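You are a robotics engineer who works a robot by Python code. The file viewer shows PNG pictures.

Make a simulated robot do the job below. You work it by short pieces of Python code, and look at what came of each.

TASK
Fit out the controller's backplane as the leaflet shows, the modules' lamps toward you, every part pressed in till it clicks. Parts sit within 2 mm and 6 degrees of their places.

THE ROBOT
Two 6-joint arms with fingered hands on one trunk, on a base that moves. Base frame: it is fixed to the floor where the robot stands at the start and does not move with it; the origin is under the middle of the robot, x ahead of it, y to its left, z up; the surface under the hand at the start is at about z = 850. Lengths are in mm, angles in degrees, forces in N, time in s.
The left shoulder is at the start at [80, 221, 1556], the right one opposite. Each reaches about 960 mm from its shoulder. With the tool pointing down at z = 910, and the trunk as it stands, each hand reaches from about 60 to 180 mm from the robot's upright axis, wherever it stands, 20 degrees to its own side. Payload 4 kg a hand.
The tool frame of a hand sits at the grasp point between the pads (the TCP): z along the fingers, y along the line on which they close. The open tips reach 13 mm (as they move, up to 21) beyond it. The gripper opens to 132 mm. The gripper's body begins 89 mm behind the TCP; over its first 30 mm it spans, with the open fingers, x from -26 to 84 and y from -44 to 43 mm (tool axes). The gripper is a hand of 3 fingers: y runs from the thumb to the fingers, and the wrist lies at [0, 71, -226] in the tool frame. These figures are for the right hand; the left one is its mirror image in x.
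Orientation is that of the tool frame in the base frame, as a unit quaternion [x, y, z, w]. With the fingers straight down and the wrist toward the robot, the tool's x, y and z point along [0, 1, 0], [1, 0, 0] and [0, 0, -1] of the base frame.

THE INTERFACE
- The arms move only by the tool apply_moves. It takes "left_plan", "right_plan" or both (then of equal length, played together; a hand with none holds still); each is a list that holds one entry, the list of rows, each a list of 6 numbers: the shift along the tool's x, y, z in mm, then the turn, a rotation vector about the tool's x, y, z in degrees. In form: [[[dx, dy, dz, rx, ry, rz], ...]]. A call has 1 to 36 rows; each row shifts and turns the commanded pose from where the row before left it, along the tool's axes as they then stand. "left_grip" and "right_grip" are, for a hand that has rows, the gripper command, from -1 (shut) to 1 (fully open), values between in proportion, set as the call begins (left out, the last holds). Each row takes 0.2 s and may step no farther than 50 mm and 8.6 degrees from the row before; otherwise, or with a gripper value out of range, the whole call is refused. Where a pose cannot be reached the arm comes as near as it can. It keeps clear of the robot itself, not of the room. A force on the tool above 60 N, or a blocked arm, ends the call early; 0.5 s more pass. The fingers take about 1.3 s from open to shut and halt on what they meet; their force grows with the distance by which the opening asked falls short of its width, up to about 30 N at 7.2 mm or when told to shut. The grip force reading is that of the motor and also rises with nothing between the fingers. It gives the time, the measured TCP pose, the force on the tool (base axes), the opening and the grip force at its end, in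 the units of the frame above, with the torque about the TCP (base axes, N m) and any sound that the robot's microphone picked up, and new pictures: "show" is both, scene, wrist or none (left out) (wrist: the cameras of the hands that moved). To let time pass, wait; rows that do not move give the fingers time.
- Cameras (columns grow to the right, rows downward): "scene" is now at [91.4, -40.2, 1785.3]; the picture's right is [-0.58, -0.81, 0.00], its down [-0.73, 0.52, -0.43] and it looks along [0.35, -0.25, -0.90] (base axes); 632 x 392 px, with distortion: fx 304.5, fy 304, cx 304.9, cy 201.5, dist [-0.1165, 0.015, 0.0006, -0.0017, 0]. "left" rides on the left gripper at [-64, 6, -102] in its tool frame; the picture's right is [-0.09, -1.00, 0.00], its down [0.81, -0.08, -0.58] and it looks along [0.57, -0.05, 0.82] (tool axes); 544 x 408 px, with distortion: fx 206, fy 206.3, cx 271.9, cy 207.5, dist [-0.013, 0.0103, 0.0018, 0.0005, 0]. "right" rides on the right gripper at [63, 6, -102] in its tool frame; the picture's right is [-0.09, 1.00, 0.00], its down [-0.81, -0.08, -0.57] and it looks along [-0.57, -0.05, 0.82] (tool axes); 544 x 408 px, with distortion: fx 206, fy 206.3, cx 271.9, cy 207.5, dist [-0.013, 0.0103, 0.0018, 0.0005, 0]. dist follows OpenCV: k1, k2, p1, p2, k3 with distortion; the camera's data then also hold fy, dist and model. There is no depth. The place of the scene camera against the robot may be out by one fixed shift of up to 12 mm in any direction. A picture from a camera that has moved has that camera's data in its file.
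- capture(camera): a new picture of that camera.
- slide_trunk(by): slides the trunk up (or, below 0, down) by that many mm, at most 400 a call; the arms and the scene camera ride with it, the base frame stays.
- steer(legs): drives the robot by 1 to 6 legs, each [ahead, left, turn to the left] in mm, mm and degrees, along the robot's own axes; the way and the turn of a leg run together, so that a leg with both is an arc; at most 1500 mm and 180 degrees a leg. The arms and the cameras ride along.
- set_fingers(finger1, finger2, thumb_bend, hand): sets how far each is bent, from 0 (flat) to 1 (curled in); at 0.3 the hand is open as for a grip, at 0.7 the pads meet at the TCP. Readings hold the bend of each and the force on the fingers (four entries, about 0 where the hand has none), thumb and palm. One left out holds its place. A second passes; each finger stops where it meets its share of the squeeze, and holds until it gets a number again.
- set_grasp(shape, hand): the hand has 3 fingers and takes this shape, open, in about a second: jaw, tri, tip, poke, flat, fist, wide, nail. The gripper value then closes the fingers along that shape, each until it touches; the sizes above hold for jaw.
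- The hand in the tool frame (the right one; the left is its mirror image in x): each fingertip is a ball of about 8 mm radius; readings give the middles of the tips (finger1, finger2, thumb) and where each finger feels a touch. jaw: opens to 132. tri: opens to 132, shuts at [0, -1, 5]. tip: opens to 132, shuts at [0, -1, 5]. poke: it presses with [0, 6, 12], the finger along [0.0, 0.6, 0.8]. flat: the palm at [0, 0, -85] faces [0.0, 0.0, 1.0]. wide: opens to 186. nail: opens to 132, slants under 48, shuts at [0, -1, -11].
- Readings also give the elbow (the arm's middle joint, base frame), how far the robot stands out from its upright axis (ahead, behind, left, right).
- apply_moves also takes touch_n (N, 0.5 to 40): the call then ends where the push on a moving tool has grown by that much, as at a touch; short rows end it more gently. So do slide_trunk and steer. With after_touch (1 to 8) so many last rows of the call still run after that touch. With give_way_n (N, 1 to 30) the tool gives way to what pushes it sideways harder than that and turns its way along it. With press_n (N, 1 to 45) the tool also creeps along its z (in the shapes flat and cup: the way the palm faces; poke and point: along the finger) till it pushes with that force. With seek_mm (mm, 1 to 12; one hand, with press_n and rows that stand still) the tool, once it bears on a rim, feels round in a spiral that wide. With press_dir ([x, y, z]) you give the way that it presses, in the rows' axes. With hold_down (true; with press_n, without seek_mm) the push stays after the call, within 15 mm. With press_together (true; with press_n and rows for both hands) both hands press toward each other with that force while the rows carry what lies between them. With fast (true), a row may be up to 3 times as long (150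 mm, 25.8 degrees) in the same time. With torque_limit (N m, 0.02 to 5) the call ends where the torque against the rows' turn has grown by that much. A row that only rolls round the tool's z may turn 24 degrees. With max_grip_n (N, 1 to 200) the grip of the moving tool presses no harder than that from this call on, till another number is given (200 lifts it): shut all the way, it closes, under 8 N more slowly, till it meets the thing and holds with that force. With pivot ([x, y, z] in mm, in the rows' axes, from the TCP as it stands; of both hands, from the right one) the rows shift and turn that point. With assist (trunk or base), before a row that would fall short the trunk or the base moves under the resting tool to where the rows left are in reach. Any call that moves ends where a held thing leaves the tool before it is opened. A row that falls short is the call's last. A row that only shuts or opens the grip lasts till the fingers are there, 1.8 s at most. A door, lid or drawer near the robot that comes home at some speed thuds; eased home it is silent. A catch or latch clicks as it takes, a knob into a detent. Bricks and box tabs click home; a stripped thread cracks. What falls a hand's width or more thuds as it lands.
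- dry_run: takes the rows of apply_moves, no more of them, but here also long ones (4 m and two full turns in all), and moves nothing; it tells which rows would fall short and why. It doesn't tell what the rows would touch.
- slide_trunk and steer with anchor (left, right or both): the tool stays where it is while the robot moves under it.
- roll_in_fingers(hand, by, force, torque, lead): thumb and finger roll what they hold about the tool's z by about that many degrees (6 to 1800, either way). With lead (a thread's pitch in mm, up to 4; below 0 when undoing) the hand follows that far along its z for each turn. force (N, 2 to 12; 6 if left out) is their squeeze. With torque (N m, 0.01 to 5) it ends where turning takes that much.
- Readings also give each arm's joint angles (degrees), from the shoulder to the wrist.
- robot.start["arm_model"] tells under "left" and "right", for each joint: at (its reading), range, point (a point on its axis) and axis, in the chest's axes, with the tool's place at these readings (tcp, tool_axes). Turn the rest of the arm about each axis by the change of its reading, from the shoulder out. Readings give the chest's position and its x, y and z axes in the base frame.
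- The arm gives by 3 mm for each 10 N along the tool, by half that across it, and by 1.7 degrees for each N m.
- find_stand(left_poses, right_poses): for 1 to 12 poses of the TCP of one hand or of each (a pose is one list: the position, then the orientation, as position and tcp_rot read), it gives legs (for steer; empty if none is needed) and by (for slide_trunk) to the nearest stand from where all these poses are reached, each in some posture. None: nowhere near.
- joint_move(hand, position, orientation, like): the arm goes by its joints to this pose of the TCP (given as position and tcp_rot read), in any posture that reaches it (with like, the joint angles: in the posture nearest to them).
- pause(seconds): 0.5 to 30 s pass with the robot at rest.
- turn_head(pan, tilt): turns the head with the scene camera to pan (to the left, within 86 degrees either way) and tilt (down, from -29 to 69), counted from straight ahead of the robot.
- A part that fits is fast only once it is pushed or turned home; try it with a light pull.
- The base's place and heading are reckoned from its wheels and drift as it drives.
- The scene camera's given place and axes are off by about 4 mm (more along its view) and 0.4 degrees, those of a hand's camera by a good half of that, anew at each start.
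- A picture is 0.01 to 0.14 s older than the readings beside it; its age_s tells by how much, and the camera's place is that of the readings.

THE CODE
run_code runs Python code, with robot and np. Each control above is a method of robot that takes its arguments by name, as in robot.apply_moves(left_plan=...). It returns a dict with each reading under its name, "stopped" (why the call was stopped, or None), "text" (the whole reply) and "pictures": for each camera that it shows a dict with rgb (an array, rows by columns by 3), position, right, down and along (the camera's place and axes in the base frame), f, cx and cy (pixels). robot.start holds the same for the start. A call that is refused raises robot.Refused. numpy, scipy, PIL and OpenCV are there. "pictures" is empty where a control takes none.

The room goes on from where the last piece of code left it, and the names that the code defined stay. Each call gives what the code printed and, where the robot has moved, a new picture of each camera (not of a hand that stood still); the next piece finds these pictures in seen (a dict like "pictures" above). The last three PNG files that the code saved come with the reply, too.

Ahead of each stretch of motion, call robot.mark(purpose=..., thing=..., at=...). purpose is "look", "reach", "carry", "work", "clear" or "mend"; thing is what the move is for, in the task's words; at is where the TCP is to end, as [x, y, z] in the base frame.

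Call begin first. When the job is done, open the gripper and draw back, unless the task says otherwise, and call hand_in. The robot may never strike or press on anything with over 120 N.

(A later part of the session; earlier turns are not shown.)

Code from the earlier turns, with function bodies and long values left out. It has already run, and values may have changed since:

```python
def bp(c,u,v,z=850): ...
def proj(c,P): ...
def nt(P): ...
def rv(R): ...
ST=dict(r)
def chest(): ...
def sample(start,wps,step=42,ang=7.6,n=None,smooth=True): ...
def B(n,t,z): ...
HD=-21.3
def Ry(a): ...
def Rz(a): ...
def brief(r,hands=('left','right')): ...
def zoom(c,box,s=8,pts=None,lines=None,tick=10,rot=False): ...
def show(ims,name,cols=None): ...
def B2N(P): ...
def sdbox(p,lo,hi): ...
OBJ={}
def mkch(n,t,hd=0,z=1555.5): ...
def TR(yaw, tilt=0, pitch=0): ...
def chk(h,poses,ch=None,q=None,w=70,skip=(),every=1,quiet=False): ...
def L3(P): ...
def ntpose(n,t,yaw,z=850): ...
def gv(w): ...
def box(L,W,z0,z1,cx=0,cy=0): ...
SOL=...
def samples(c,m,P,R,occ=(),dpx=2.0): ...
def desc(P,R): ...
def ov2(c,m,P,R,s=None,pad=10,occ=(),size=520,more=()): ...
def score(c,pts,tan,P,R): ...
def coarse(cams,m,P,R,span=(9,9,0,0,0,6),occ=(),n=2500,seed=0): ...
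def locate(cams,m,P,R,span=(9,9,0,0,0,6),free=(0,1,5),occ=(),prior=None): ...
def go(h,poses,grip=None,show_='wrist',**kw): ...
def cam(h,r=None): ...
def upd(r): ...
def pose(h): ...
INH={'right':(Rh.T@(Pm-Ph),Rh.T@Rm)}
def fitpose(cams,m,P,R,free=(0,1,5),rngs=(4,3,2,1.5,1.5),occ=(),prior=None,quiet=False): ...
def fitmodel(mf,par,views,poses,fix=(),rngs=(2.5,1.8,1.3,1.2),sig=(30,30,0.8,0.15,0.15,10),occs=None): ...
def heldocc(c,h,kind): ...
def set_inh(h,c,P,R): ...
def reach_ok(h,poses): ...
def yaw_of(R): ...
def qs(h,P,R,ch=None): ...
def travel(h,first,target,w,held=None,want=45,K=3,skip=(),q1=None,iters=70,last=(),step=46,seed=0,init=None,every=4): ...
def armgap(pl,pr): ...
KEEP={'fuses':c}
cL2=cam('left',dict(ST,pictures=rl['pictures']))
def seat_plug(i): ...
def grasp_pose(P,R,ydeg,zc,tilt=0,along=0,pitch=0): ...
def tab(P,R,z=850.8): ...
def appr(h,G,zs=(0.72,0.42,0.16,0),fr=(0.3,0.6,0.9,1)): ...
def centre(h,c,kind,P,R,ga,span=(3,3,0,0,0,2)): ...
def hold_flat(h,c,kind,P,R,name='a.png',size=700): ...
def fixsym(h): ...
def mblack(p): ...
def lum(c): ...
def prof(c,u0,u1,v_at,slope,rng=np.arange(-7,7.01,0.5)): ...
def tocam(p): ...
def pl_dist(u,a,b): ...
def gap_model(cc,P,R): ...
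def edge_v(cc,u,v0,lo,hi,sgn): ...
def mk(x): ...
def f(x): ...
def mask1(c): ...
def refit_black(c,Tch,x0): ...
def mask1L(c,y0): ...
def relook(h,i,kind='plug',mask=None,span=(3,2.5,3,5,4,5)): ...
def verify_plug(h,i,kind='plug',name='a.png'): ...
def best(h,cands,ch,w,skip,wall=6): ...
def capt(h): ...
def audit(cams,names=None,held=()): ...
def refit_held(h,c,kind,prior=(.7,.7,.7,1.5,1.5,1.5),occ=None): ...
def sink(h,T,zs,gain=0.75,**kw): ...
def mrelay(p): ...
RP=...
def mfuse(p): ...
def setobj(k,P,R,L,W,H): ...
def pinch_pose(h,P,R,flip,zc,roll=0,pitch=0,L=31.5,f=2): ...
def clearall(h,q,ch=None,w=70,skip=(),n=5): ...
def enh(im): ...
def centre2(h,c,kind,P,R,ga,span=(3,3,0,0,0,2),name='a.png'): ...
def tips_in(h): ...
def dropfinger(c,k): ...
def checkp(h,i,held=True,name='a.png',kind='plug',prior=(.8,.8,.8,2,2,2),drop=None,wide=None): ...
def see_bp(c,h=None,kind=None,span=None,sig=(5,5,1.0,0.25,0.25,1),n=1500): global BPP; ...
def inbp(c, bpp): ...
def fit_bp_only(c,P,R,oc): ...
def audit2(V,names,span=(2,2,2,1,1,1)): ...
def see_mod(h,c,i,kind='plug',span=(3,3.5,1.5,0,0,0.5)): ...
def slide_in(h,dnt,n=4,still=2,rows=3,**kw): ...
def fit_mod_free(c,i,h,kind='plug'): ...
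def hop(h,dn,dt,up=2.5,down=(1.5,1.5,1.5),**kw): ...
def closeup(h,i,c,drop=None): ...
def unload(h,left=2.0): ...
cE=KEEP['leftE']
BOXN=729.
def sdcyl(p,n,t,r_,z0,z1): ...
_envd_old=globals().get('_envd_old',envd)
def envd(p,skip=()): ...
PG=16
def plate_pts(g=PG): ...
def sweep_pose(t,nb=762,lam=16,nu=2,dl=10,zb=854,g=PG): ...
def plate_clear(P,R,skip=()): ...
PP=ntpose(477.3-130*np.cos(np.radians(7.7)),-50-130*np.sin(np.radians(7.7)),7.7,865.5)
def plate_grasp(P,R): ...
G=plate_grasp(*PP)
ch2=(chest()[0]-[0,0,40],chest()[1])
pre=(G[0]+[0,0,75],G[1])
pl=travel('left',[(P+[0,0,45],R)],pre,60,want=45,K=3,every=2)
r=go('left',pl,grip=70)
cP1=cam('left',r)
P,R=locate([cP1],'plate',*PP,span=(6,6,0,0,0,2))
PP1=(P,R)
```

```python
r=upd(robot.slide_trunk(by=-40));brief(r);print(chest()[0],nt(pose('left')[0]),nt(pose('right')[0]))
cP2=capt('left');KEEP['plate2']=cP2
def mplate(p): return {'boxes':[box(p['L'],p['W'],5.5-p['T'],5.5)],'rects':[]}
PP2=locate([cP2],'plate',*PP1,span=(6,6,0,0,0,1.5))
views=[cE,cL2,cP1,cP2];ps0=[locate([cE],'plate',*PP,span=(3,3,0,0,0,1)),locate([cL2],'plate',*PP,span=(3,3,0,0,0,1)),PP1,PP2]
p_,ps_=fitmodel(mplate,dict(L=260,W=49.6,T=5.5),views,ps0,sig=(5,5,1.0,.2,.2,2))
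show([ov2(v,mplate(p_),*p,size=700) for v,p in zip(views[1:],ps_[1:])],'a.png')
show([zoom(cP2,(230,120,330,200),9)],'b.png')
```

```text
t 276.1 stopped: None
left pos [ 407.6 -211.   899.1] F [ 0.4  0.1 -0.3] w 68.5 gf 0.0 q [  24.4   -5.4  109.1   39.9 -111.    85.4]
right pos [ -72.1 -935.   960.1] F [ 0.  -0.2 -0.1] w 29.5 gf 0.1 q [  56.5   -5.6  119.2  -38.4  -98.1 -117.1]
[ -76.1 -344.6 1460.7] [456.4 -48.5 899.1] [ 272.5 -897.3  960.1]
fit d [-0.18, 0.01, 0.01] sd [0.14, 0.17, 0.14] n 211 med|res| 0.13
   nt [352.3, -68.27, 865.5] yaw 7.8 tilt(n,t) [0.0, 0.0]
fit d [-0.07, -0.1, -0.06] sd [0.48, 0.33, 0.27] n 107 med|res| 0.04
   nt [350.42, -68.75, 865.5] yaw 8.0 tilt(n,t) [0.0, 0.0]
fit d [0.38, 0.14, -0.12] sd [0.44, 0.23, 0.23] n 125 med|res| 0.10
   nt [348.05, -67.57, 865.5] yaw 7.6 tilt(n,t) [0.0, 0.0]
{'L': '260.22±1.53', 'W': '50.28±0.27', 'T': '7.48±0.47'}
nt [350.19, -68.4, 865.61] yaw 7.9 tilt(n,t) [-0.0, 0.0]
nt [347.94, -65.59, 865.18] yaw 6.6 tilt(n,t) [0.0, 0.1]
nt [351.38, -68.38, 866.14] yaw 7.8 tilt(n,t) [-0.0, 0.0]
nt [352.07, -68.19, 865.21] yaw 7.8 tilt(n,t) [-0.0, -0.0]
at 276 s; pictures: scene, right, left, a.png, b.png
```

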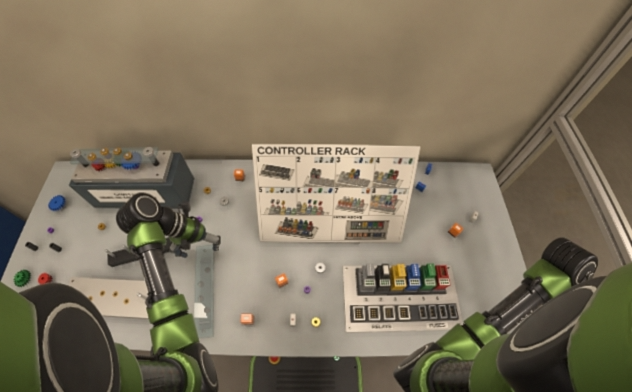

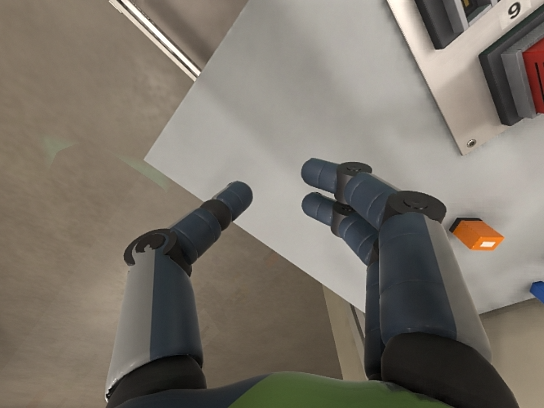

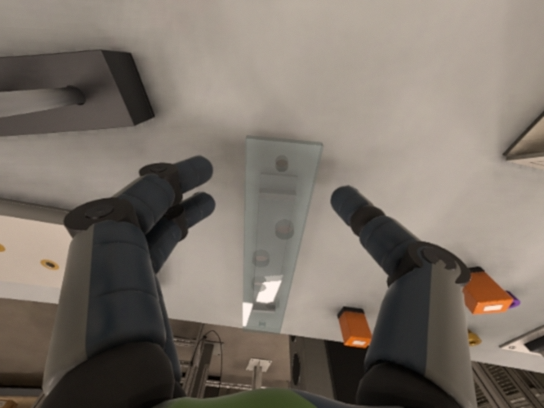

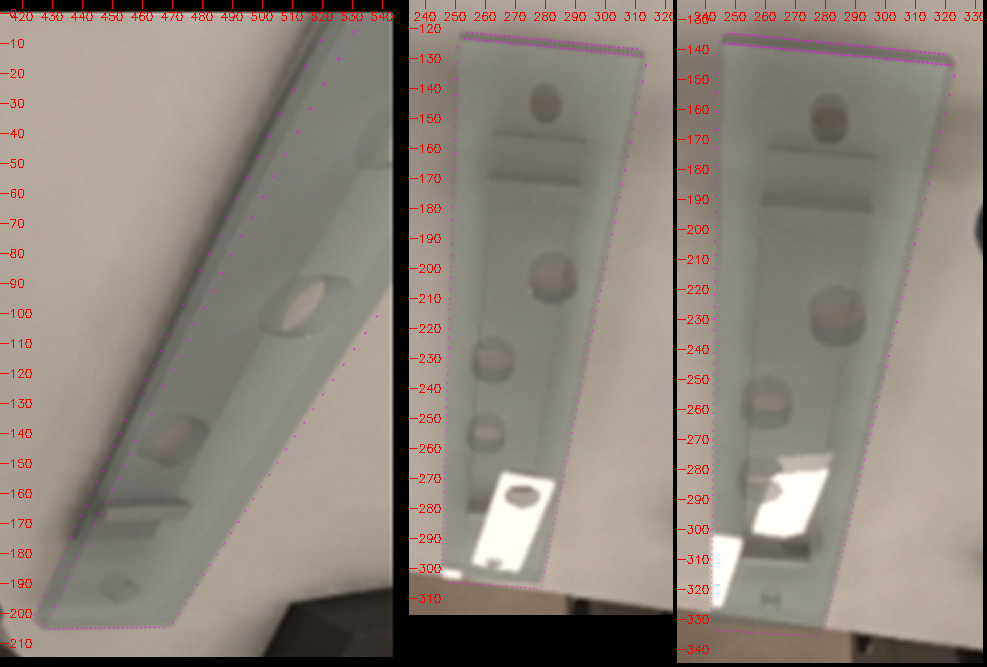

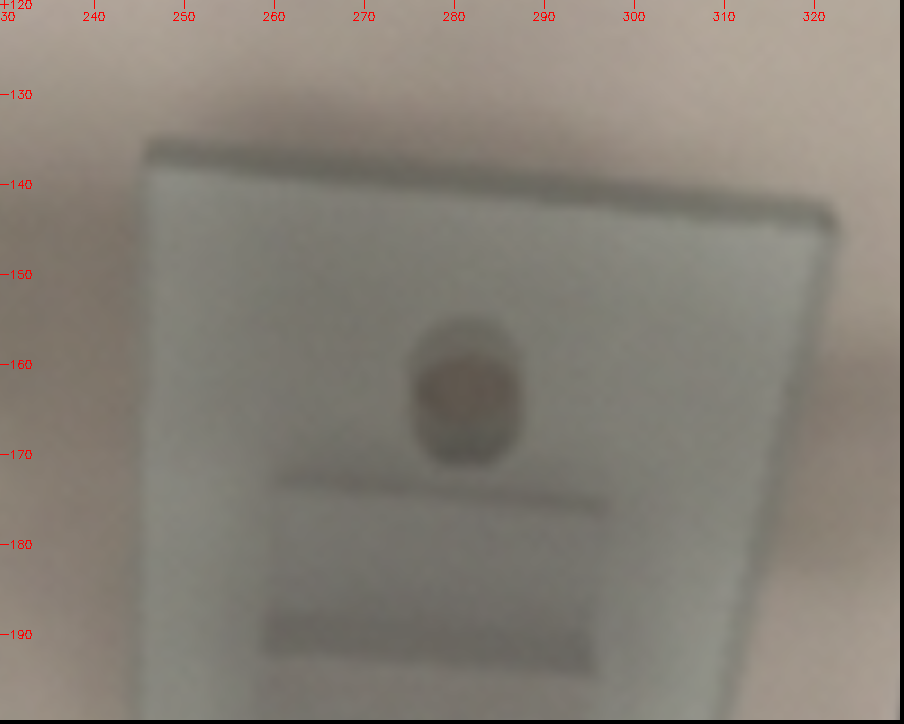

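```python
SOL['plate']={'boxes':[box(260,50,0,7.8)],'rects':[]}
PP=(ps_[3][0]+[0,0,-2.3],Rz(yaw_of(ps_[3][1])+HD));PP0=PP
def plate_grasp(P,R):
    Rt=TR(yaw_of(R)+90,0,-1.5);return P+R@[130-PG,0,3.9]-Rt@np.array([0,-0.6,4.1]),Rt
G=plate_grasp(*PP);print(nt(G[0]))
r=go('left',appr('left',G,zs=(0.6,0.25,0),fr=(0.5,1,1)),touch_n=6)
c=cam('left',r);KEEP['plate3']=c
P,R=coarse([c],'plate',*PP,(4,4,1.5,0,0,1),n=1500);P,R=fitpose([c],'plate',P,R,(0,1,2,5),(2,1.5,1.2),prior=(5,5,1.5,2));print(desc(P,R));PP=(P,R)
G=plate_grasp(P,R);Ph,Rh=c['tcp'];e=Rh.T@(G[0]-Ph);print('e',e,np.degrees(rv(Rh.T@G[1])))
show([ov2(c,'plate',P,R,size=900,pad=30)],'a.png')
```

```text
[464.9 -52.2 870.9]
t 277.8 stopped: None
left pos [ 413.  -216.9  872.2] F [-0.3 -0.6 -0.4] w 68.5 gf 0.0 q [  23.4   -4.8  103.9   39.  -106.6   83.6]
  > left joints allow a turn about the tool's z of: [10.0, -80.0]
  nt [464.  -52.2 872.7] err [-0.9  0.   1.8] rot err [-0.09, -0.21, 0.31]
fit d [0.07, -0.04, 0.13, 0.05] sd [0.2, 0.13, 0.37, 0.1] n 234 med|res| 0.06
nt [351.23, -68.11, 863.51] yaw 7.8 tilt(n,t) [0.0, 0.0]
e [-0.1 -0.   1.2] [-0.1  0.2  0.3]
at 278 s; pictures: scene, left, a.png
```

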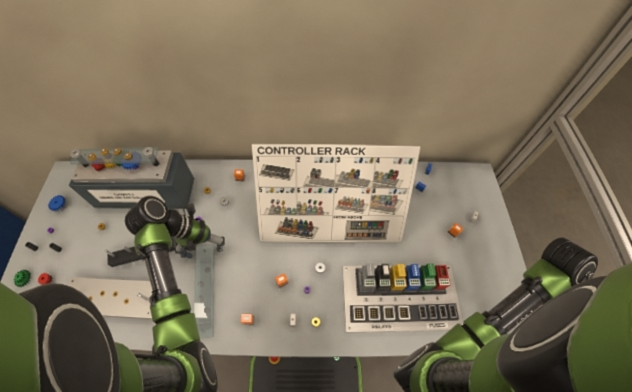

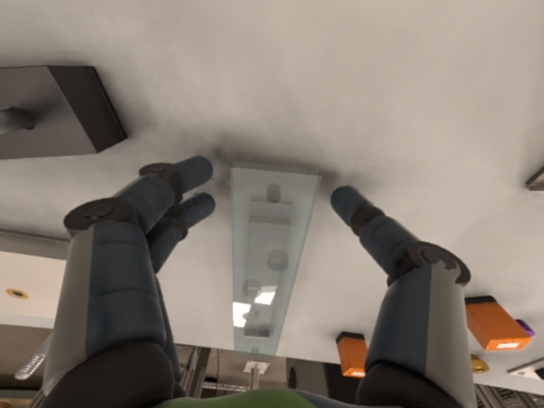

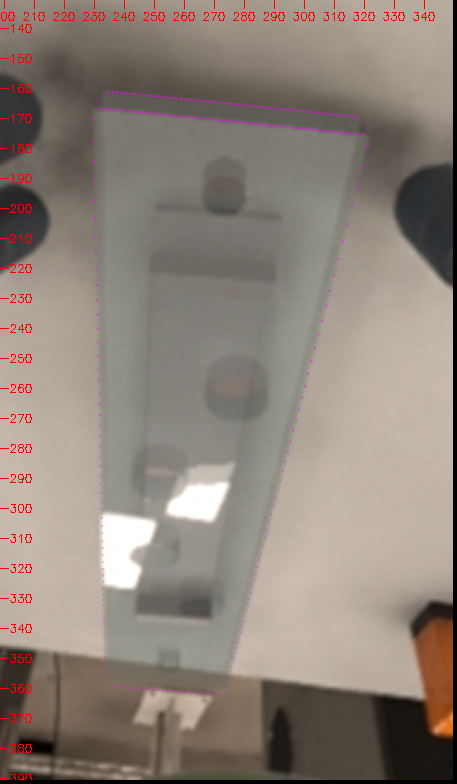

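```python
import inspect
cl=capt('left');cs=robot.capture(camera='scene')['pictures']['scene']
from PIL import Image
Image.fromarray(cl['rgb']).resize((1088,816),Image.LANCZOS).save('a.png');Image.fromarray(cs['rgb']).resize((1264,784),Image.LANCZOS).save('b.png')
```

```text
at 278 s; pictures: a.png, b.png
```

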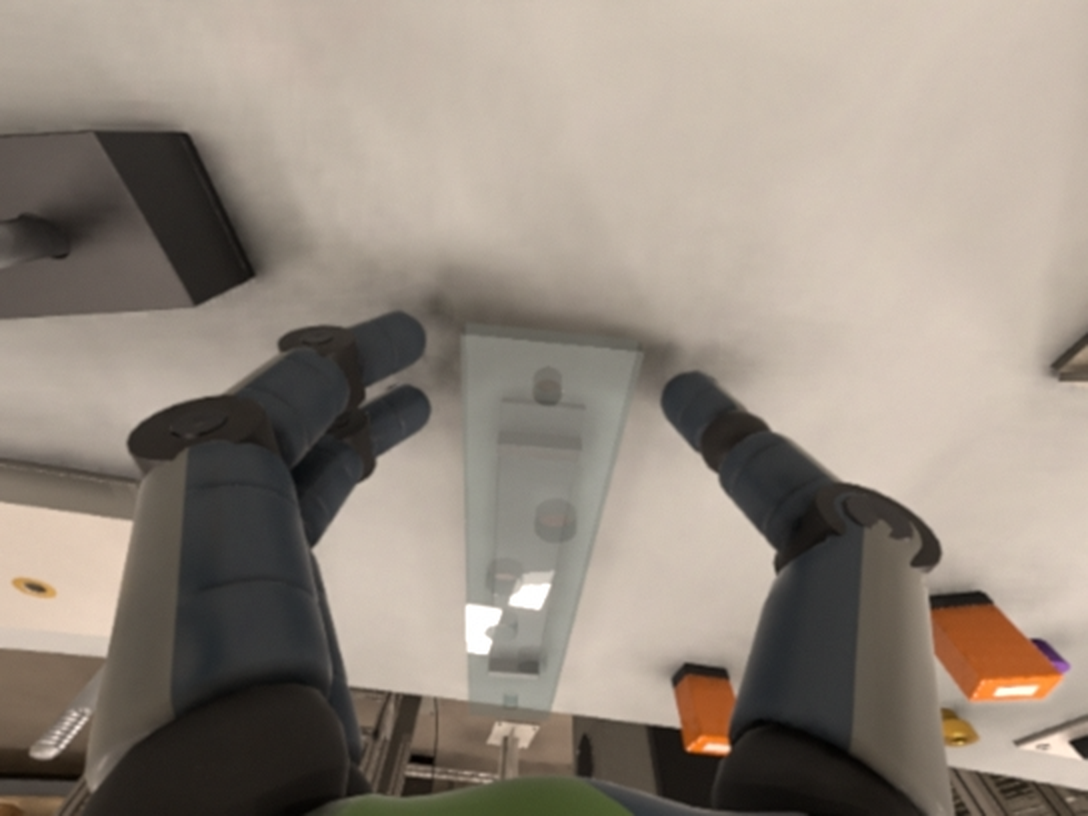

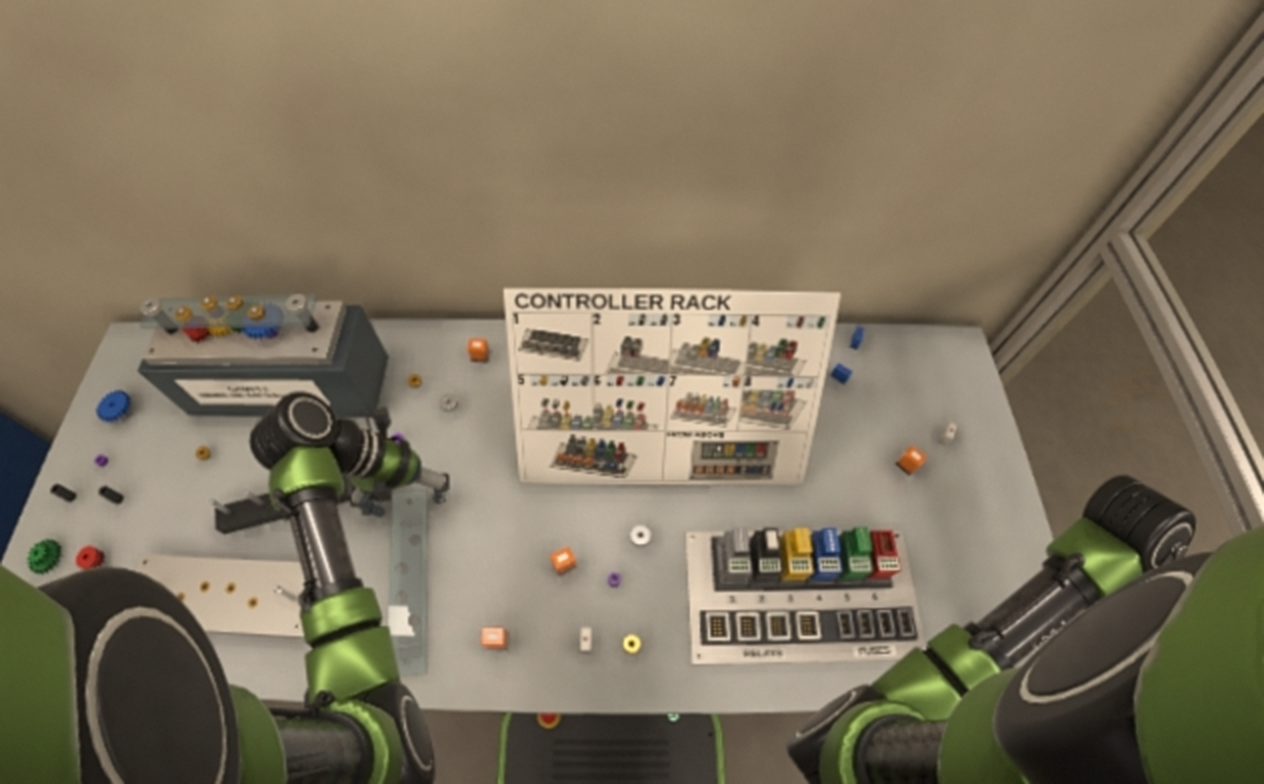

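```python
print(KEEP.keys())
for k,c in KEEP.items():
    if isinstance(c,dict) and 'rgb' in c: print(k,np.array(c['rgb']).shape,nt(np.array(c['position'])),proj(c,B(754,193,865)))
print(RP if 'RP' in globals() else None)
print(ST['text'])
```

```text
dict_keys(['fuses', 'grey1', 'grey2', 'grey3', 'grey4', 'grey4m', 'grey5', 'black1', 'leftD', 'leftE', 'blue1', 'rightE', 'blueseat', 'plate1', 'plate2', 'plate3'])
fuses (408, 544, 3) [ 524.1 -756.4 1040.8] [[389.  351.4]]
grey1 (408, 544, 3) [ 415.6 -865.   998.4] [[-10903.    6944.9]]
grey2 (408, 544, 3) [ 420.7 -856.1  961.4] [[-2072.   1390.7]]
grey3 (408, 544, 3) [ 422.7 -856.5  961.4] [[-2029.7  1375.5]]
grey4 (408, 544, 3) [ 387.9 -588.6 1025.9] [[179.4 357.8]]
grey5 (408, 544, 3) [ 387.  -587.5 1028.2] [[178.6 358.9]]
black1 (408, 544, 3) [ 606.9 -982.  1007.4] [[419.7 384. ]]
leftD (408, 544, 3) [ 288.1 -295.8 1099.7] [[707.9 254.5]]
leftE (408, 544, 3) [ 346.   -44.9 1100. ] [[489.  266.5]]
blue1 (408, 544, 3) [709.1 -99.  978.3] [[100.9 441.9]]
rightE (408, 544, 3) [ 224.4 -855.  1102.3] [[-1.6e+09  6.4e+08]]
plate1 (408, 544, 3) [ 518.6  -37.1 1041.7] [[18669276.9 37210630. ]]
plate2 (408, 544, 3) [ 518.6  -37.1 1000.2] [[26738.1 48959.2]]
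plate3 (408, 544, 3) [526.  -39.6 973.3] [[4532.6 7474.9]]
{'Lb': np.float64(26.98927931163667), 'Wb': np.float64(21.41160636405669), 'hb': np.float64(6.4829280139584), 'L': np.float64(27.088475647454644), 'W': np.float64(21.36651279591123), 'H': np.float64(36.91199480107112), 'll': np.float64(15.33694900183167), 'lw': np.float64(8.602891781035654)}
clock: 277.8
left_position: [413.0, -216.9, 872.2]
left_tcp_rot: [0.115, 0.993, 0.012, 0.003]
left_force: [-0.3, -0.6, -0.4]
left_wrist_torque: [0.01, 0.0, -0.01]
left_grip_width: 68.5
left_gripper_force: 0.0
left_shape: tip
left_bend: [0.49, 0.49, 0.49]
left_finger forces: [0.0, 0.0, 0.1, 0.0, 0.1, 0.0]
left_fingertips: [[-11.6, 43.6, 5.3], [11.8, 42.7, 4.8], [0.0, -43.7, 3.6]]
left_joint angles: [23.4, -4.8, 0.0, 103.9, 39.0, -106.6, 83.6]
left_elbow: [84.0, -165.3, 1084.0]
right_position: [-72.0, -935.1, 959.9]
right_tcp_rot: [0.512, 0.859, 0.0, 0.001]
right_force: [-0.1, 0.1, -0.2]
right_wrist_torque: [-0.01, 0.0, -0.02]
right_grip_width: 29.5
right_gripper_force: 0.1
right_shape: jaw
right_bend: [0.61, 0.61, 0.61]
right_finger forces: [0.1, 0.0, 0.0, 0.0, 0.0, 0.1]
right_fingertips: [[12.0, 22.6, 5.5], [-11.9, 23.3, 4.4], [-0.6, -23.4, 3.8]]
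right_joint angles: [56.5, -5.6, 0.0, 119.2, -38.4, -98.1, -117.1]
right_elbow: [-82.4, -577.8, 1086.3]
left joints allow a turn about the tool's z of: [10.0, -80.0]
trunk travel left (down, up): [-713.0, 127.0]
robot x, y, heading: [-73.5, -341.5, -20.9]
stands out: [501.0, 290.0, 421.0, 607.0]
chest position: [-75.9, -344.8, 1460.7]
chest axes: [[0.9322, -0.362, -0.0012], [0.362, 0.9322, 0.0003], [0.001, -0.0007, 1.0]]
head pan, tilt: [-0.1, 60.0]
at 278 s; pictures: none, as the robot has not moved
```

```python
show([KEEP['blue1']['rgb'].astype(np.uint8),KEEP['leftE']['rgb'].astype(np.uint8)],'a.png')
for t,zb in ((-25,895),(100,895),(230,895),(230,857),(100,857),(-25,857)):
    G=sweep_pose(t,765,20,5,9,zb);q=qs('left',*G)
    print(t,zb,nt(G[0]),[x.round() for x in q],[clearall('left',x,w=50,skip=('plate',),n=4) for x in q],plate_clear(*G,skip=('plate',)))
print(G[1].T@Rz(HD))
```

```text
-25 895 [ 756.8   54.  1125.7] [array([ -2.,  23.,  84., -57., -49., 162.])] [['finger-wall 5', 'wrist-board 29', 'hand-wall 32', 'finger-sample 45']] sample 22
100 895 [ 756.8  179.  1125.7] [array([ 12.,  24.,  81., -46., -38., 151.])] [['finger-wall 5', 'hand-wall 32', 'finger-sample 42', 'hand-sample 63']] sample 8
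230 895 [ 756.8  309.  1125.7] [array([ 25.,  31.,  70., -31., -27., 138.])] [['finger-wall 5', 'hand-wall 32', 'finger-sample 41', 'hand-sample 67']] sample 8
230 857 [ 756.8  309.  1087.7] [array([ 25.,  31.,  65., -39., -22., 146.])] [['finger-wall 5', 'finger-sample 8', 'wrist-sample 28', 'hand-sample 31']] sample 7
100 857 [ 756.8  179.  1087.7] [array([ 12.,  24.,  76., -52., -34., 159.])] [['finger-wall 5', 'finger-sample 8', 'hand-sample 29', 'hand-wall 32']] sample 7
-25 857 [ 756.8   54.  1087.7] [array([ -2.,  22.,  79., -62., -46., 169.])] [['finger-wall 5', 'wrist-board 8', 'finger-sample 18', 'hand-wall 32']] sample 12
[[ 0.  -0.3 -0.9]
 [-1.   0.2 -0.1]
 [ 0.2  0.9 -0.3]]
at 278 s; pictures: a.png
```

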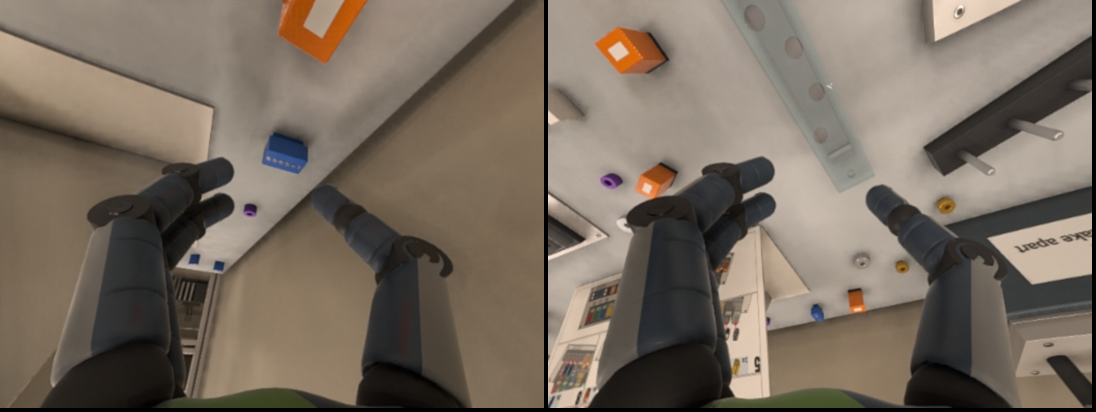

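```python
h='left'
robot.mark(purpose='reach',thing='clear plate, as a pusher for the red plug behind the sample box',at=L3(pose(h)[0]-[0,0,1]))
r=upd(robot.apply_moves(show='wrist',left_plan=[[[0,0,1.0,0,0,0]]+[[0.]*6]*5],left_grip=-1.0));brief(r,(h,))
print(r['left_fingertips'],r['left_finger forces'],r.get('left_touch'),r['left_wrist_torque'])
c=cam(h,r);P,R=fitpose([c],'plate',*PP,range(6),(3,2,1.5,1.2),prior=(2,2,1,0.7,0.3,1.5));print(desc(P,R));set_inh(h,c,P,R);tips_in(h)
show([ov2(c,'plate',P,R,size=800,pad=40)],'a.png')
```

```text
t 280.1 stopped: None
left pos [ 413.1 -218.4  871.6] F [ 0.3  0.4 -0.1] w 45.4 gf 30.1 q [  23.4   -4.9  103.7   38.9 -106.3   83.5]
  > left joints allow a turn about the tool's z of: [10.0, -80.0]
[[-12.0, 30.7, 5.1], [11.6, 31.5, 4.7], [0.2, -30.2, 3.2]] [15.4, 14.8, 0.0, 0.1, 30.3, 0.0] [[-11.2, 26.0, 4.8], [12.2, 24.9, 4.9], [0.8, -23.6, 2.7]] [0.06, -0.01, 0.02]
fit d [0.87, 0.11, 0.33, -0.32, -0.27, 0.28] sd [0.31, 0.12, 0.36, 0.55, 0.15, 0.1] n 227 med|res| 0.08
nt [352.07, -67.88, 863.84] yaw 8.1 tilt(n,t) [-0.3, 0.3]
  inh [114.    0.7   7.4]
  tips in part [[125.9, 30.0, 3.0], [102.3, 30.8, 3.5], [113.8, -30.9, 3.1]] touch [[125.1, 25.3, 3.2], [101.7, 24.2, 3.1], [113.2, -24.3, 3.8]] [15.4, 14.8, 0.0, 0.1, 30.3, 0.0]
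at 280 s; pictures: scene, left, a.png
```

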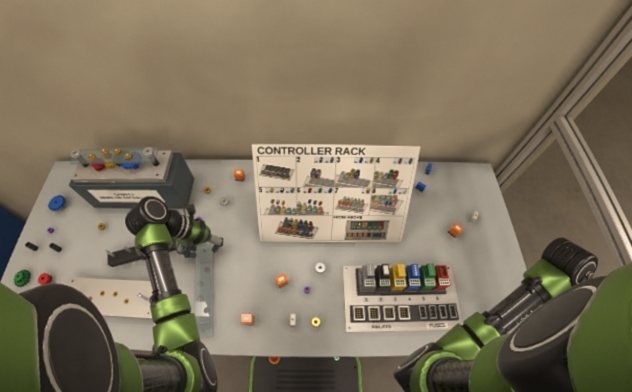

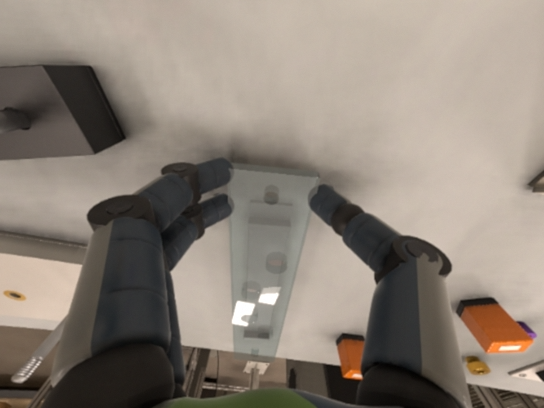

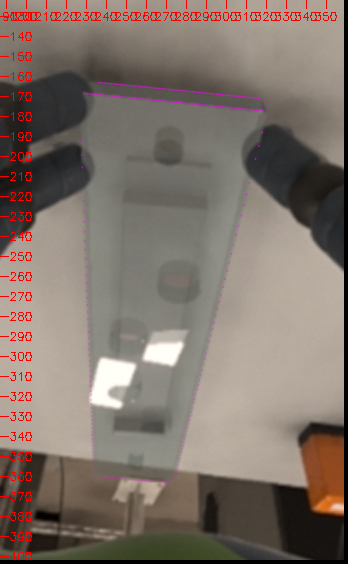

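```python
HPL=pose(h);INHPL=INH[h];PPg=(P,R);OBJPL=OBJ.pop('plate');OBJ['stand']=(OBJPL[0],OBJPL[1],OBJPL[2],210,32,13)
robot.mark(purpose='carry',thing='clear plate, to the gap behind the sample box',at=L3(sweep_pose(-25,765,20,5,9,895)[0]))
r=go(h,[(HPL[0]+[0,0,z],HPL[1]) for z in (6,16,32,50)])
print(r['left_finger forces'],r.get('left_touch'),r['left_wrist_torque'])
c=cam(h,r);o=heldocc(c,h,'plate');P,R=fitpose([c],'plate',o[1],o[2],range(6),(4,3,2,1.5,1.2),prior=(2,2,4,1,3,1.5));print(desc(P,R));set_inh(h,c,P,R);tips_in(h)
show([ov2(c,'plate',P,R,size=800,pad=40)],'a.png')
```

```text
t 281.5 stopped: None
left pos [ 414.3 -218.   919.5] F [ 0.1 -0.4 -0.8] w 45.3 gf 30.0 q [  23.1   -4.   111.1   40.7 -112.5   89.2]
  > left joints allow a turn about the tool's z of: [0.0, -80.0]
  nt [465.  -52.9 920.3] err [ 0.1 -0.3 -1.3] rot err [0.11, -0.08, -0.02]
[15.7, 13.8, 0.0, 0.0, 29.5, 0.0] [[-11.3, 25.9, 4.9], [11.8, 25.6, 5.2], [0.1, -24.1, 2.8]] [-0.02, -0.11, 0.01]
fit d [-0.64, -2.96, 1.32, -0.2, 0.26, 1.33] sd [0.46, 0.28, 0.57, 0.82, 0.23, 0.19] n 229 med|res| 0.02
nt [351.92, -71.18, 913.71] yaw 9.4 tilt(n,t) [-0.2, 0.4]
  inh [114.6  -2.2   6. ]
  tips in part [[127.3, 30.0, 2.4], [103.7, 31.4, 2.7], [114.4, -29.7, 1.6]] touch [[126.5, 25.3, 2.4], [103.4, 25.5, 2.0], [114.0, -24.5, 2.8]] [15.7, 13.8, 0.0, 0.0, 29.5, 0.0]
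at 281 s; pictures: scene, left, a.png
```

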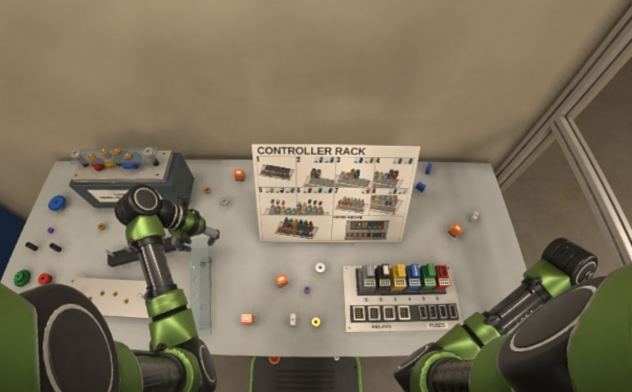

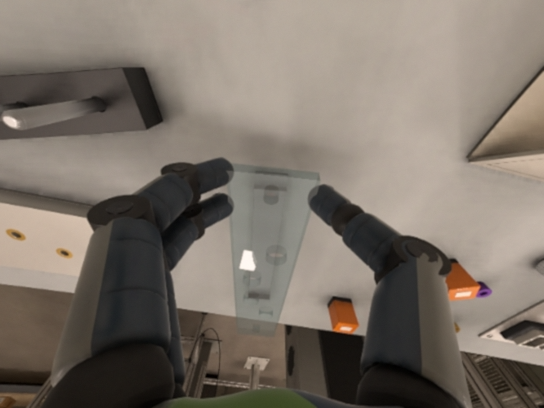

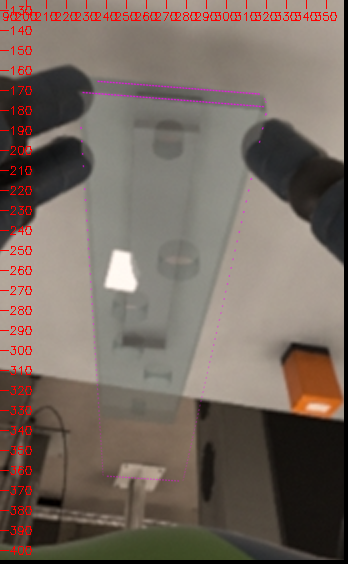

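```python
Ph,Rh=c['tcp'];best_=[]
for a in np.arange(0,25,1.0):
    Rr_=Ry(-a);piv=np.array([0,0,4.0]);p=piv+Rr_@(INHPL[0]-piv);Ri=Rr_@INHPL[1]
    P,R=Ph+Rh@p,Rh@Ri;best_.append((score(c,*samples(c,SOL['plate'],P,R,(),2.5),P,R),a,P,R))
print([(a,round(s,1)) for s,a,_,_ in best_]);_,a,P,R=max(best_,key=lambda x:x[0])
P,R=fitpose([c],'plate',P,R,range(6),(3,2,1.5,1.2),prior=(2,2,4,1,3,1.5));print(desc(P,R));set_inh(h,c,P,R);tips_in(h)
print('ends',nt(P+R@[-130,0,0]),nt(P+R@[130,0,0]))
show([ov2(c,'plate',P,R,size=800,pad=40)],'a.png')
print(r['text'][:700])
```

```text
[(np.float64(0.0), np.float64(371.9)), (np.float64(1.0), np.float64(496.0)), (np.float64(2.0), np.float64(491.6)), (np.float64(3.0), np.float64(612.1)), (np.float64(4.0), np.float64(773.8)), (np.float64(5.0), np.float64(964.9)), (np.float64(6.0), np.float64(1141.1)), (np.float64(7.0), np.float64(1211.9)), (np.float64(8.0), np.float64(1033.2)), (np.float64(9.0), np.float64(782.4)), (np.float64(10.0), np.float64(568.5)), (np.float64(11.0), np.float64(460.2)), (np.float64(12.0), np.float64(463.5)), (np.float64(13.0), np.float64(347.6)), (np.float64(14.0), np.float64(346.1)), (np.float64(15.0), np.float64(287.5)), (np.float64(16.0), np.float64(256.4)), (np.float64(17.0), np.float64(238.8)), (np.float64(18.0), np.float64(313.8)), (np.float64(19.0), np.float64(318.2)), (np.float64(20.0), np.float64(321.5)), (np.float64(21.0), np.float64(357.8)), (np.float64(22.0), np.float64(359.6)), (np.float64(23.0), np.float64(384.9)), (np.float64(24.0), np.float64(377.2))]
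fit d [-0.27, 0.07, 0.65, -0.39, 0.59, -0.01] sd [0.55, 0.14, 0.5, 0.59, 0.42, 0.13] n 226 med|res| 0.04
nt [353.06, -67.6, 899.14] yaw 7.9 tilt(n,t) [-6.8, -0.3]
  inh [113.    0.8  20.7]
  tips in part [[126.0, 30.0, 2.4], [102.5, 30.7, 5.5], [114.6, -30.0, 2.8]] touch [[125.3, 25.2, 2.5], [102.3, 24.8, 4.8], [114.3, -24.9, 4.0]] [15.7, 13.8, 0.0, 0.0, 29.5, 0.0]
ends [225.2 -85.3 883.8] [480.9 -49.9 914.5]
clock: 281.5
left_position: [414.3, -218.0, 919.5]
left_tcp_rot: [0.115, 0.993, 0.013, 0.004]
left_force: [0.1, -0.4, -0.8]
left_wrist_torque: [-0.02, -0.11, 0.01]
left_grip_width: 45.3
left_gripper_force: 30.0
left_shape: tip
left_bend: [0.56, 0.56, 0.56]
left_finger forces: [15.7, 13.8, 0.0, 0.0, 29.5, 0.0]
left_fingertips: [[-12.0, 30.7, 5.1], [11.6, 31.5, 4.7], [-0.4, -29.3, 3.8]]
left_touch: [[-11.3, 25.9, 4.9], [11.8, 25.6, 5.2], [0.1, -24.1, 2.8]]
left_joint angles: [23.1, -4.0, 0.0, 111.1, 40.7, -112.5, 89.2]
left_elbow: [89.9, -166.7, 1084.1]
right_position: [-71.9, -935.1, 959.8]
right_tcp_rot: [0.512, 0.859, 0.0, 0.001]
right_force: [-0.2, -0.3, -0.3]
right_wrist_torque: [-0.01, -
at 281 s; pictures: a.png
```

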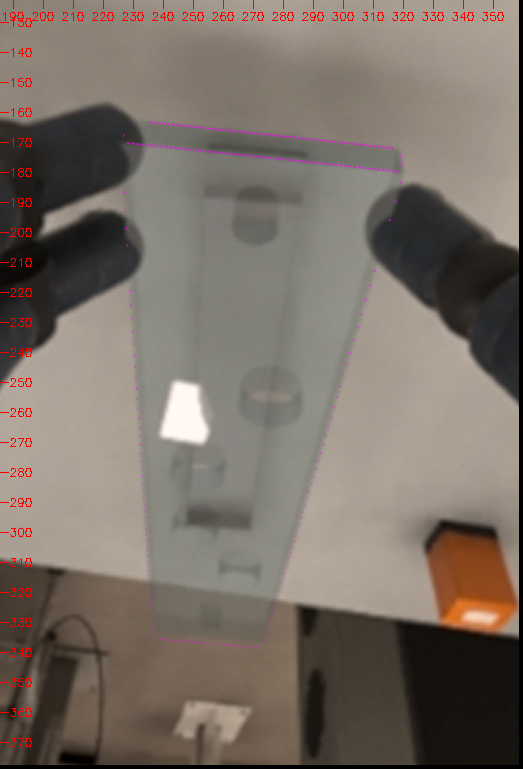

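```python
def plate_pts(extra=0):
    p,Ri=INH['left'];S=np.array([[x,y,3.9] for x in np.linspace(-127,127,14) for y in (-22,22)])@Ri.T+p
    if extra: S=np.vstack([S,(S-[0,0,4])@Ry(-extra).T+[0,0,4]])
    return np.c_[S,np.full(len(S),3.9)]
def plate_clear(P,R,skip=()):
    S=plate_pts();W=B2N(S[:,:3]@R.T+P);D=envd(W,skip);ks=sorted((k for k in D if k!='table'),key=lambda k:D[k].min())[:2]
    return ' '.join('%s %.0f'%(k,D[k].min()-3) for k in ks)+' zmin %.0f'%(W[:,2].min()-3)
def pbot():
    p,Ri=INH['left'];return p+Ri@[-130,0,3.9]
def sweep_pose(t,nb=762,lam=27,nu=5,dl=9,zb=857):
    Rt=Rz(HD)@Ry(-nu)@Rz(-HD)@TR(180-dl,90-lam);return B(nb,t,zb)-Rt@pbot(),Rt
for lam,nu,dl in ((27,5,9),(30,5,9),(27,6,6),(32,6,9),(27,7,12)):
  print(lam,nu,dl)
  for t,zb in ((-25,895),(230,895),(230,857),(100,857),(-25,857)):
    G=sweep_pose(t,765,lam,nu,dl,zb);q=qs('left',*G)
    print('  ',t,zb,nt(G[0]),[x.round() for x in q],[clearall('left',x,w=46,n=3) for x in q],plate_clear(*G))
```

```text
27 5 9
   -25 895 [ 758.8   55.9 1125.8] [array([ -1.,  24.,  87., -47., -52., 157.])] [['finger-wall 4', 'hand-wall 30', 'finger-sample 47']] sample 21 wall 28 zmin 893
   230 895 [ 758.8  310.9 1125.8] [array([ 26.,  33.,  72., -20., -33., 131.])] [['finger-wall 4', 'hand-wall 30', 'finger-sample 45']] sample 9 wall 28 zmin 893
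   230 857 [ 758.8  310.9 1087.8] [array([ 26.,  32.,  67., -23., -28., 135.])] [['finger-wall 4', 'finger-sample 12', 'hand-wall 30']] sample 8 wall 28 zmin 855
   100 857 [ 758.8  180.9 1087.8] [array([ 13.,  25.,  79., -39., -38., 150.])] [['finger-wall 4', 'finger-sample 12', 'hand-wall 30']] sample 8 wall 28 zmin 855
   -25 857 [ 758.8   55.9 1087.8] [array([ -1.,  23.,  82., -51., -48., 163.])] [['finger-wall 4', 'finger-sample 21', 'wrist-board 30']] sample 11 wall 28 zmin 855
30 5 9
   -25 895 [ 761.    67.7 1121.4] [array([  1.,  24.,  87., -43., -52., 155.])] [['finger-wall 2', 'hand-wall 28', 'finger-sample 43']] sample 17 wall 28 zmin 893
   230 895 [ 761.   322.7 1121.4] [array([ 27.,  35.,  70., -15., -34., 128.])] [['finger-wall 2', 'hand-wall 28', 'finger-sample 41']] sample 10 wall 28 zmin 893
   230 857 [ 761.   322.7 1083.4] [array([ 27.,  34.,  64., -17., -28., 132.])] [['finger-wall 2', 'finger-sample 12', 'hand-wall 28']] sample 9 wall 28 zmin 855
   100 857 [ 761.   192.7 1083.4] [array([ 15.,  26.,  78., -33., -39., 147.])] [['finger-wall 2', 'finger-sample 12', 'hand-wall 28']] sample 9 wall 28 zmin 855
   -25 857 [ 761.    67.7 1083.4] [array([  1.,  23.,  82., -46., -48., 160.])] [['finger-wall 2', 'finger-sample 14', 'hand-wall 28']] sample 9 wall 28 zmin 855
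27 6 6
   -25 895 [ 750.5   56.5 1125.2] [array([ -1.,  24.,  87., -51., -54., 161.])] [['finger-wall 10', 'hand-wall 34', 'finger-sample 42']] sample 19 wall 28 zmin 892
   230 895 [ 750.5  311.5 1125.2] [array([ 25.,  33.,  72., -25., -34., 137.])] [['finger-wall 10', 'hand-wall 34', 'finger-sample 40']] sample 5 wall 28 zmin 892
   230 857 [ 750.5  311.5 1087.2] [array([ 25.,  32.,  67., -30., -28., 143.])] [['finger-sample 6', 'finger-wall 10', 'hand-wall 34']] sample 3 wall 28 zmin 854
   100 857 [ 750.5  181.5 1087.2] [array([ 13.,  25.,  79., -43., -40., 156.])] [['finger-sample 6', 'finger-wall 10', 'hand-wall 34']] sample 3 wall 28 zmin 854
   -25 857 [ 750.5   56.5 1087.2] [array([ -1.,  23.,  82., -54., -50., 167.])] [['finger-wall 10', 'finger-sample 16', 'wrist-board 25']] sample 8 wall 28 zmin 854
32 6 9
   -25 895 [ 758.6   75.4 1118. ] [array([  3.,  24.,  88., -40., -52., 155.])] [['finger-wall 5', 'hand-wall 32', 'finger-sample 39']] sample 13 wall 28 zmin 892
   230 895 [ 758.6  330.4 1118. ] [array([ 28.,  35.,  69., -11., -34., 127.])] [['finger-wall 5', 'hand-wall 32', 'finger-sample 36']] sample 9 wall 28 zmin 892
   230 857 [ 758.6  330.4 1080. ] [array([ 28.,  35.,  64., -13., -29., 129.])] [['finger-wall 5', 'finger-sample 8', 'hand-wall 32']] sample 8 wall 28 zmin 854
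   100 857 [ 758.6  200.4 1080. ] [array([ 16.,  26.,  78., -30., -38., 146.])] [['finger-wall 5', 'finger-sample 8', 'hand-wall 32']] sample 8 wall 28 zmin 854
   -25 857 [ 758.6   75.4 1080. ] [array([  3.,  23.,  84., -43., -47., 160.])] [['finger-wall 5', 'finger-sample 8', 'hand-wall 32']] sample 8 wall 28 zmin 854
27 7 12
   -25 895 [ 754.9   55.1 1126. ] [array([ -0.,  21.,  90., -45., -49., 155.])] [['finger-wall 12', 'hand-wall 41', 'finger-sample 44']] sample 20 wall 28 zmin 892
   230 895 [ 754.9  310.1 1126. ] [array([ 27.,  31.,  75., -12., -31., 125.])] [['finger-wall 12', 'finger-sample 41', 'hand-wall 41']] sample 8 wall 28 zmin 892
   230 857 [ 754.9  310.1 1088. ] [array([ 27.,  30.,  70., -15., -25., 128.])] [['finger-sample 8', 'finger-wall 12', 'hand-sample 38']] sample 6 wall 28 zmin 854
   100 857 [ 754.9  180.1 1088. ] [array([ 14.,  22.,  82., -35., -35., 147.])] [['finger-sample 8', 'finger-wall 12', 'hand-sample 34']] sample 6 wall 28 zmin 854
   -25 857 [ 754.9   55.1 1088. ] [array([ -0.,  20.,  86., -49., -45., 161.])] [['finger-wall 12', 'finger-sample 17', 'wrist-board 32']] sample 9 wall 28 zmin 854
at 281 s; pictures: none, as the robot has not moved
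```

```python
G=sweep_pose(-45,757,27,7,12,915)
P0,R0=pose(h);y0=yaw_of(R0@Rz(90)) 
wps=[(B(478,-52,985),TR(98,13)),(B(520,-52,1065),TR(106,34)),(B(600,-45,1130),TR(126,53)),(B(690,-15,1152),TR(150,62)),G]
pr=sample(pose(h),wps,step=38,ang=6.5)
chk(h,pr,w=46,every=1)
S=plate_pts(8)
for P,R in pr:
    W=B2N(S[:,:3]@R.T+P);D=envd(W);k=min((k for k in D),key=lambda k:D[k].min());print(k,round(D[k].min()-4),nt(P+R@pbot()),end=' | ')
print(reach_ok(h,pr))
```

```text
0 [470.5 -52.4 954.5] [  24.2   -5.   117.4   43.  -112.3   88.4] e0.0 54 finger-shafts
1 [477.8 -52.  984.4] [  25.5   -6.2  122.9   45.4 -111.4   87.2] e0.0 70 finger-shafts
2 [ 487.2  -51.9 1010.2] [  25.5   -7.5  127.7   45.7 -108.    87.4] e0.0 89 finger-shafts
3 [ 498.8  -52.1 1033.6] [  24.9   -8.6  131.5   45.4 -103.6   87.3] e0.0 109 finger-shafts
4 [ 512.1  -52.2 1054.4] [ 24.   -9.6 134.3  44.6 -98.4  86.8] e0.0 118 finger-sample
5 [ 526.6  -51.8 1073. ] [ 21.9 -10.3 136.3  42.  -92.4  87.6] e0.0 121 finger-sample
6 [ 543.6  -51.6 1090.9] [ 18.  -10.  137.6  36.5 -86.1  90.8] e0.0 120 finger-board
7 [ 562.4  -51.  1107.3] [ 13.8  -9.2 137.8  30.  -79.7  94.4] e0.0 114 finger-board
8 [ 582.2  -48.8 1121. ] [  9.8  -8.  136.8  23.  -73.4  98. ] e0.0 107 finger-board
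9 [ 602.1  -44.4 1130.8] [  6.2  -6.6 134.7  15.4 -67.3 102. ] e0.0 99 finger-board
10 [ 623.1  -38.1 1138.7] [  2.7  -3.  131.3   5.6 -64.6 108.7] e0.0 97 finger-board
11 [ 645.9  -30.8 1145.5] [ -0.1   1.  126.8  -4.  -62.5 115.2] e0.0 94 finger-sample
12 [ 669.1  -22.8 1150.3] [ -2.2   5.2 121.2 -13.4 -60.5 121.8] e0.0 92 finger-sample
13 [ 691.5  -14.4 1152. ] [ -3.7   9.3 114.7 -22.6 -58.4 128.8] e0.0 84 finger-wall
14 [ 711.6   -2.1 1151.6] [ -3.9  13.1 108.3 -30.3 -56.2 136.8] e0.0 60 finger-wall
15 [ 729.8   15.3 1149.8] [ -3.3  16.9 101.5 -37.7 -54.2 145.1] e0.0 39 finger-wall
16 [ 746.9   35.1 1146. ] [ -2.4  20.9  94.  -45.3 -52.7 154. ] e0.0 20 finger-wall
worst (19.7, 'finger-wall', 16) max e 0.0 min margin -2
stand 1 [235.2 -84.1 895.4] | stand 3 [250.4 -82.9 899.7] | stand 7 [270.9 -89.2 902.2] | stand 10 [296.2 -95.  903.4] | stand 13 [325.4 -99.7 903.5] | stand 17 [ 356.7 -105.   905.2] | stand 24 [ 390.3 -111.9  909.9] | stand 32 [ 427.  -116.4  914.3] | stand 45 [ 465.9 -117.6  917. ] | table 51 [ 505.  -115.   917.6] | knob1 50 [ 539.2 -111.8  921. ] | knob1 38 [ 575.4 -106.1  923.6] | knob1 40 [612.3 -98.1 924.6] | knob1 43 [648.6 -88.7 922.9] | rel1 40 [686.2 -80.1 921.1] | sample 39 [722.1 -64.7 918.7] | sample 22 [757. -45. 915.] | True
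at 281 s; pictures: scene
```

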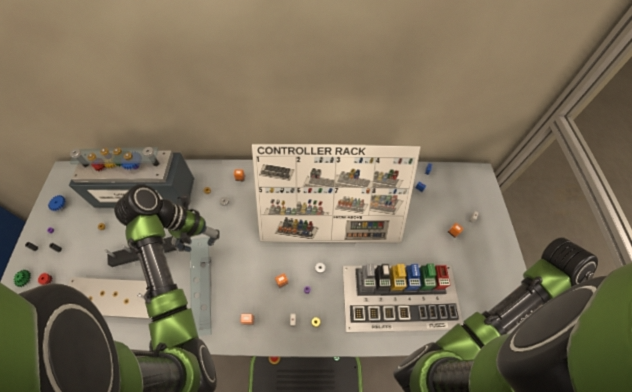

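```python
robot.mark(purpose='carry',thing='clear plate, to the gap behind the sample box',at=L3(G[0]))
r=go(h,pr,show_='both')
print(r['left_finger forces'],r.get('left_touch'),r['left_wrist_torque'])
def fitplate(c,rng=np.arange(-10,12,1.0),name='a.png'):
    Ph,Rh=c['tcp'];b=[]
    for a in rng:
        Rr_=Ry(-a);piv=np.array([0,0,4.0]);p=piv+Rr_@(INH['left'][0]-piv);Ri=Rr_@INH['left'][1]
        P,R=Ph+Rh@p,Rh@Ri;b.append((score(c,*samples(c,SOL['plate'],P,R,(),2.5),P,R),a,P,R))
    _,a,P,R=max(b,key=lambda x:x[0]);print('  extra sag',a)
    P,R=fitpose([c],'plate',P,R,range(6),(3,2,1.5,1.2),prior=(1,1.5,3,1,2,1.5));set_inh('left',c,P,R);tips_in('left')
    print('  bottom',nt(P+R@[-130,0,3.9]),'corners',nt(P+R@[-130,25,7.8]),nt(P+R@[-130,-25,7.8]),nt(P+R@[-130,25,0]),nt(P+R@[-130,-25,0]))
    if name: show([ov2(c,'plate',P,R,size=900,pad=70)],name)
    return P,R
c=cam(h,r);KEEP['gap1']=c;fitplate(c)
Image.fromarray(c['rgb'].astype(np.uint8)).resize((1088,816),Image.LANCZOS).save('b.png')
```

```text
t 285.4 stopped: None
left pos [ 709.5 -240.3 1144.1] F [ 0.4  0.2 -1.3] w 45.2 gf 30.2 q [ -2.6  20.5  95.  -45.1 -53.7 153.4]
  > left joints allow a turn about the tool's z of: [110.0, -10.0]
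  nt [ 748.1   33.2 1145. ] err [ 1.2 -1.9 -1. ] rot err [0.08, 0.61, 0.12]
[14.5, 14.1, 0.0, 0.0, 28.6, 0.0] [[-10.8, 25.5, 5.5], [11.4, 25.9, 5.2], [0.2, -23.9, 2.9]] [0.03, 0.02, -0.04]
  extra sag -2.0
fit d [0.13, 0.08, 0.19, -0.08, -0.04, -0.2] sd [0.55, 0.18, 0.57, 0.86, 0.27, 0.13] n 228 med|res| 0.07
  inh [113.4   0.8  16.5]
  tips in part [[125.8, 30.4, 2.6], [102.3, 31.0, 4.9], [114.0, -31.0, 3.0]] touch [[124.6, 25.2, 2.1], [102.5, 25.4, 4.2], [114.1, -24.4, 3.7]] [14.5, 14.1, 0.0, 0.0, 28.6, 0.0]
  bottom [753.4 -54.3 916.8] corners [728.3 -51.7 915.3] [776.5 -63.8 921.2] [730.4 -44.7 912.5] [778.5 -56.8 918.4]
at 285 s; pictures: scene, left, a.png, b.png
```

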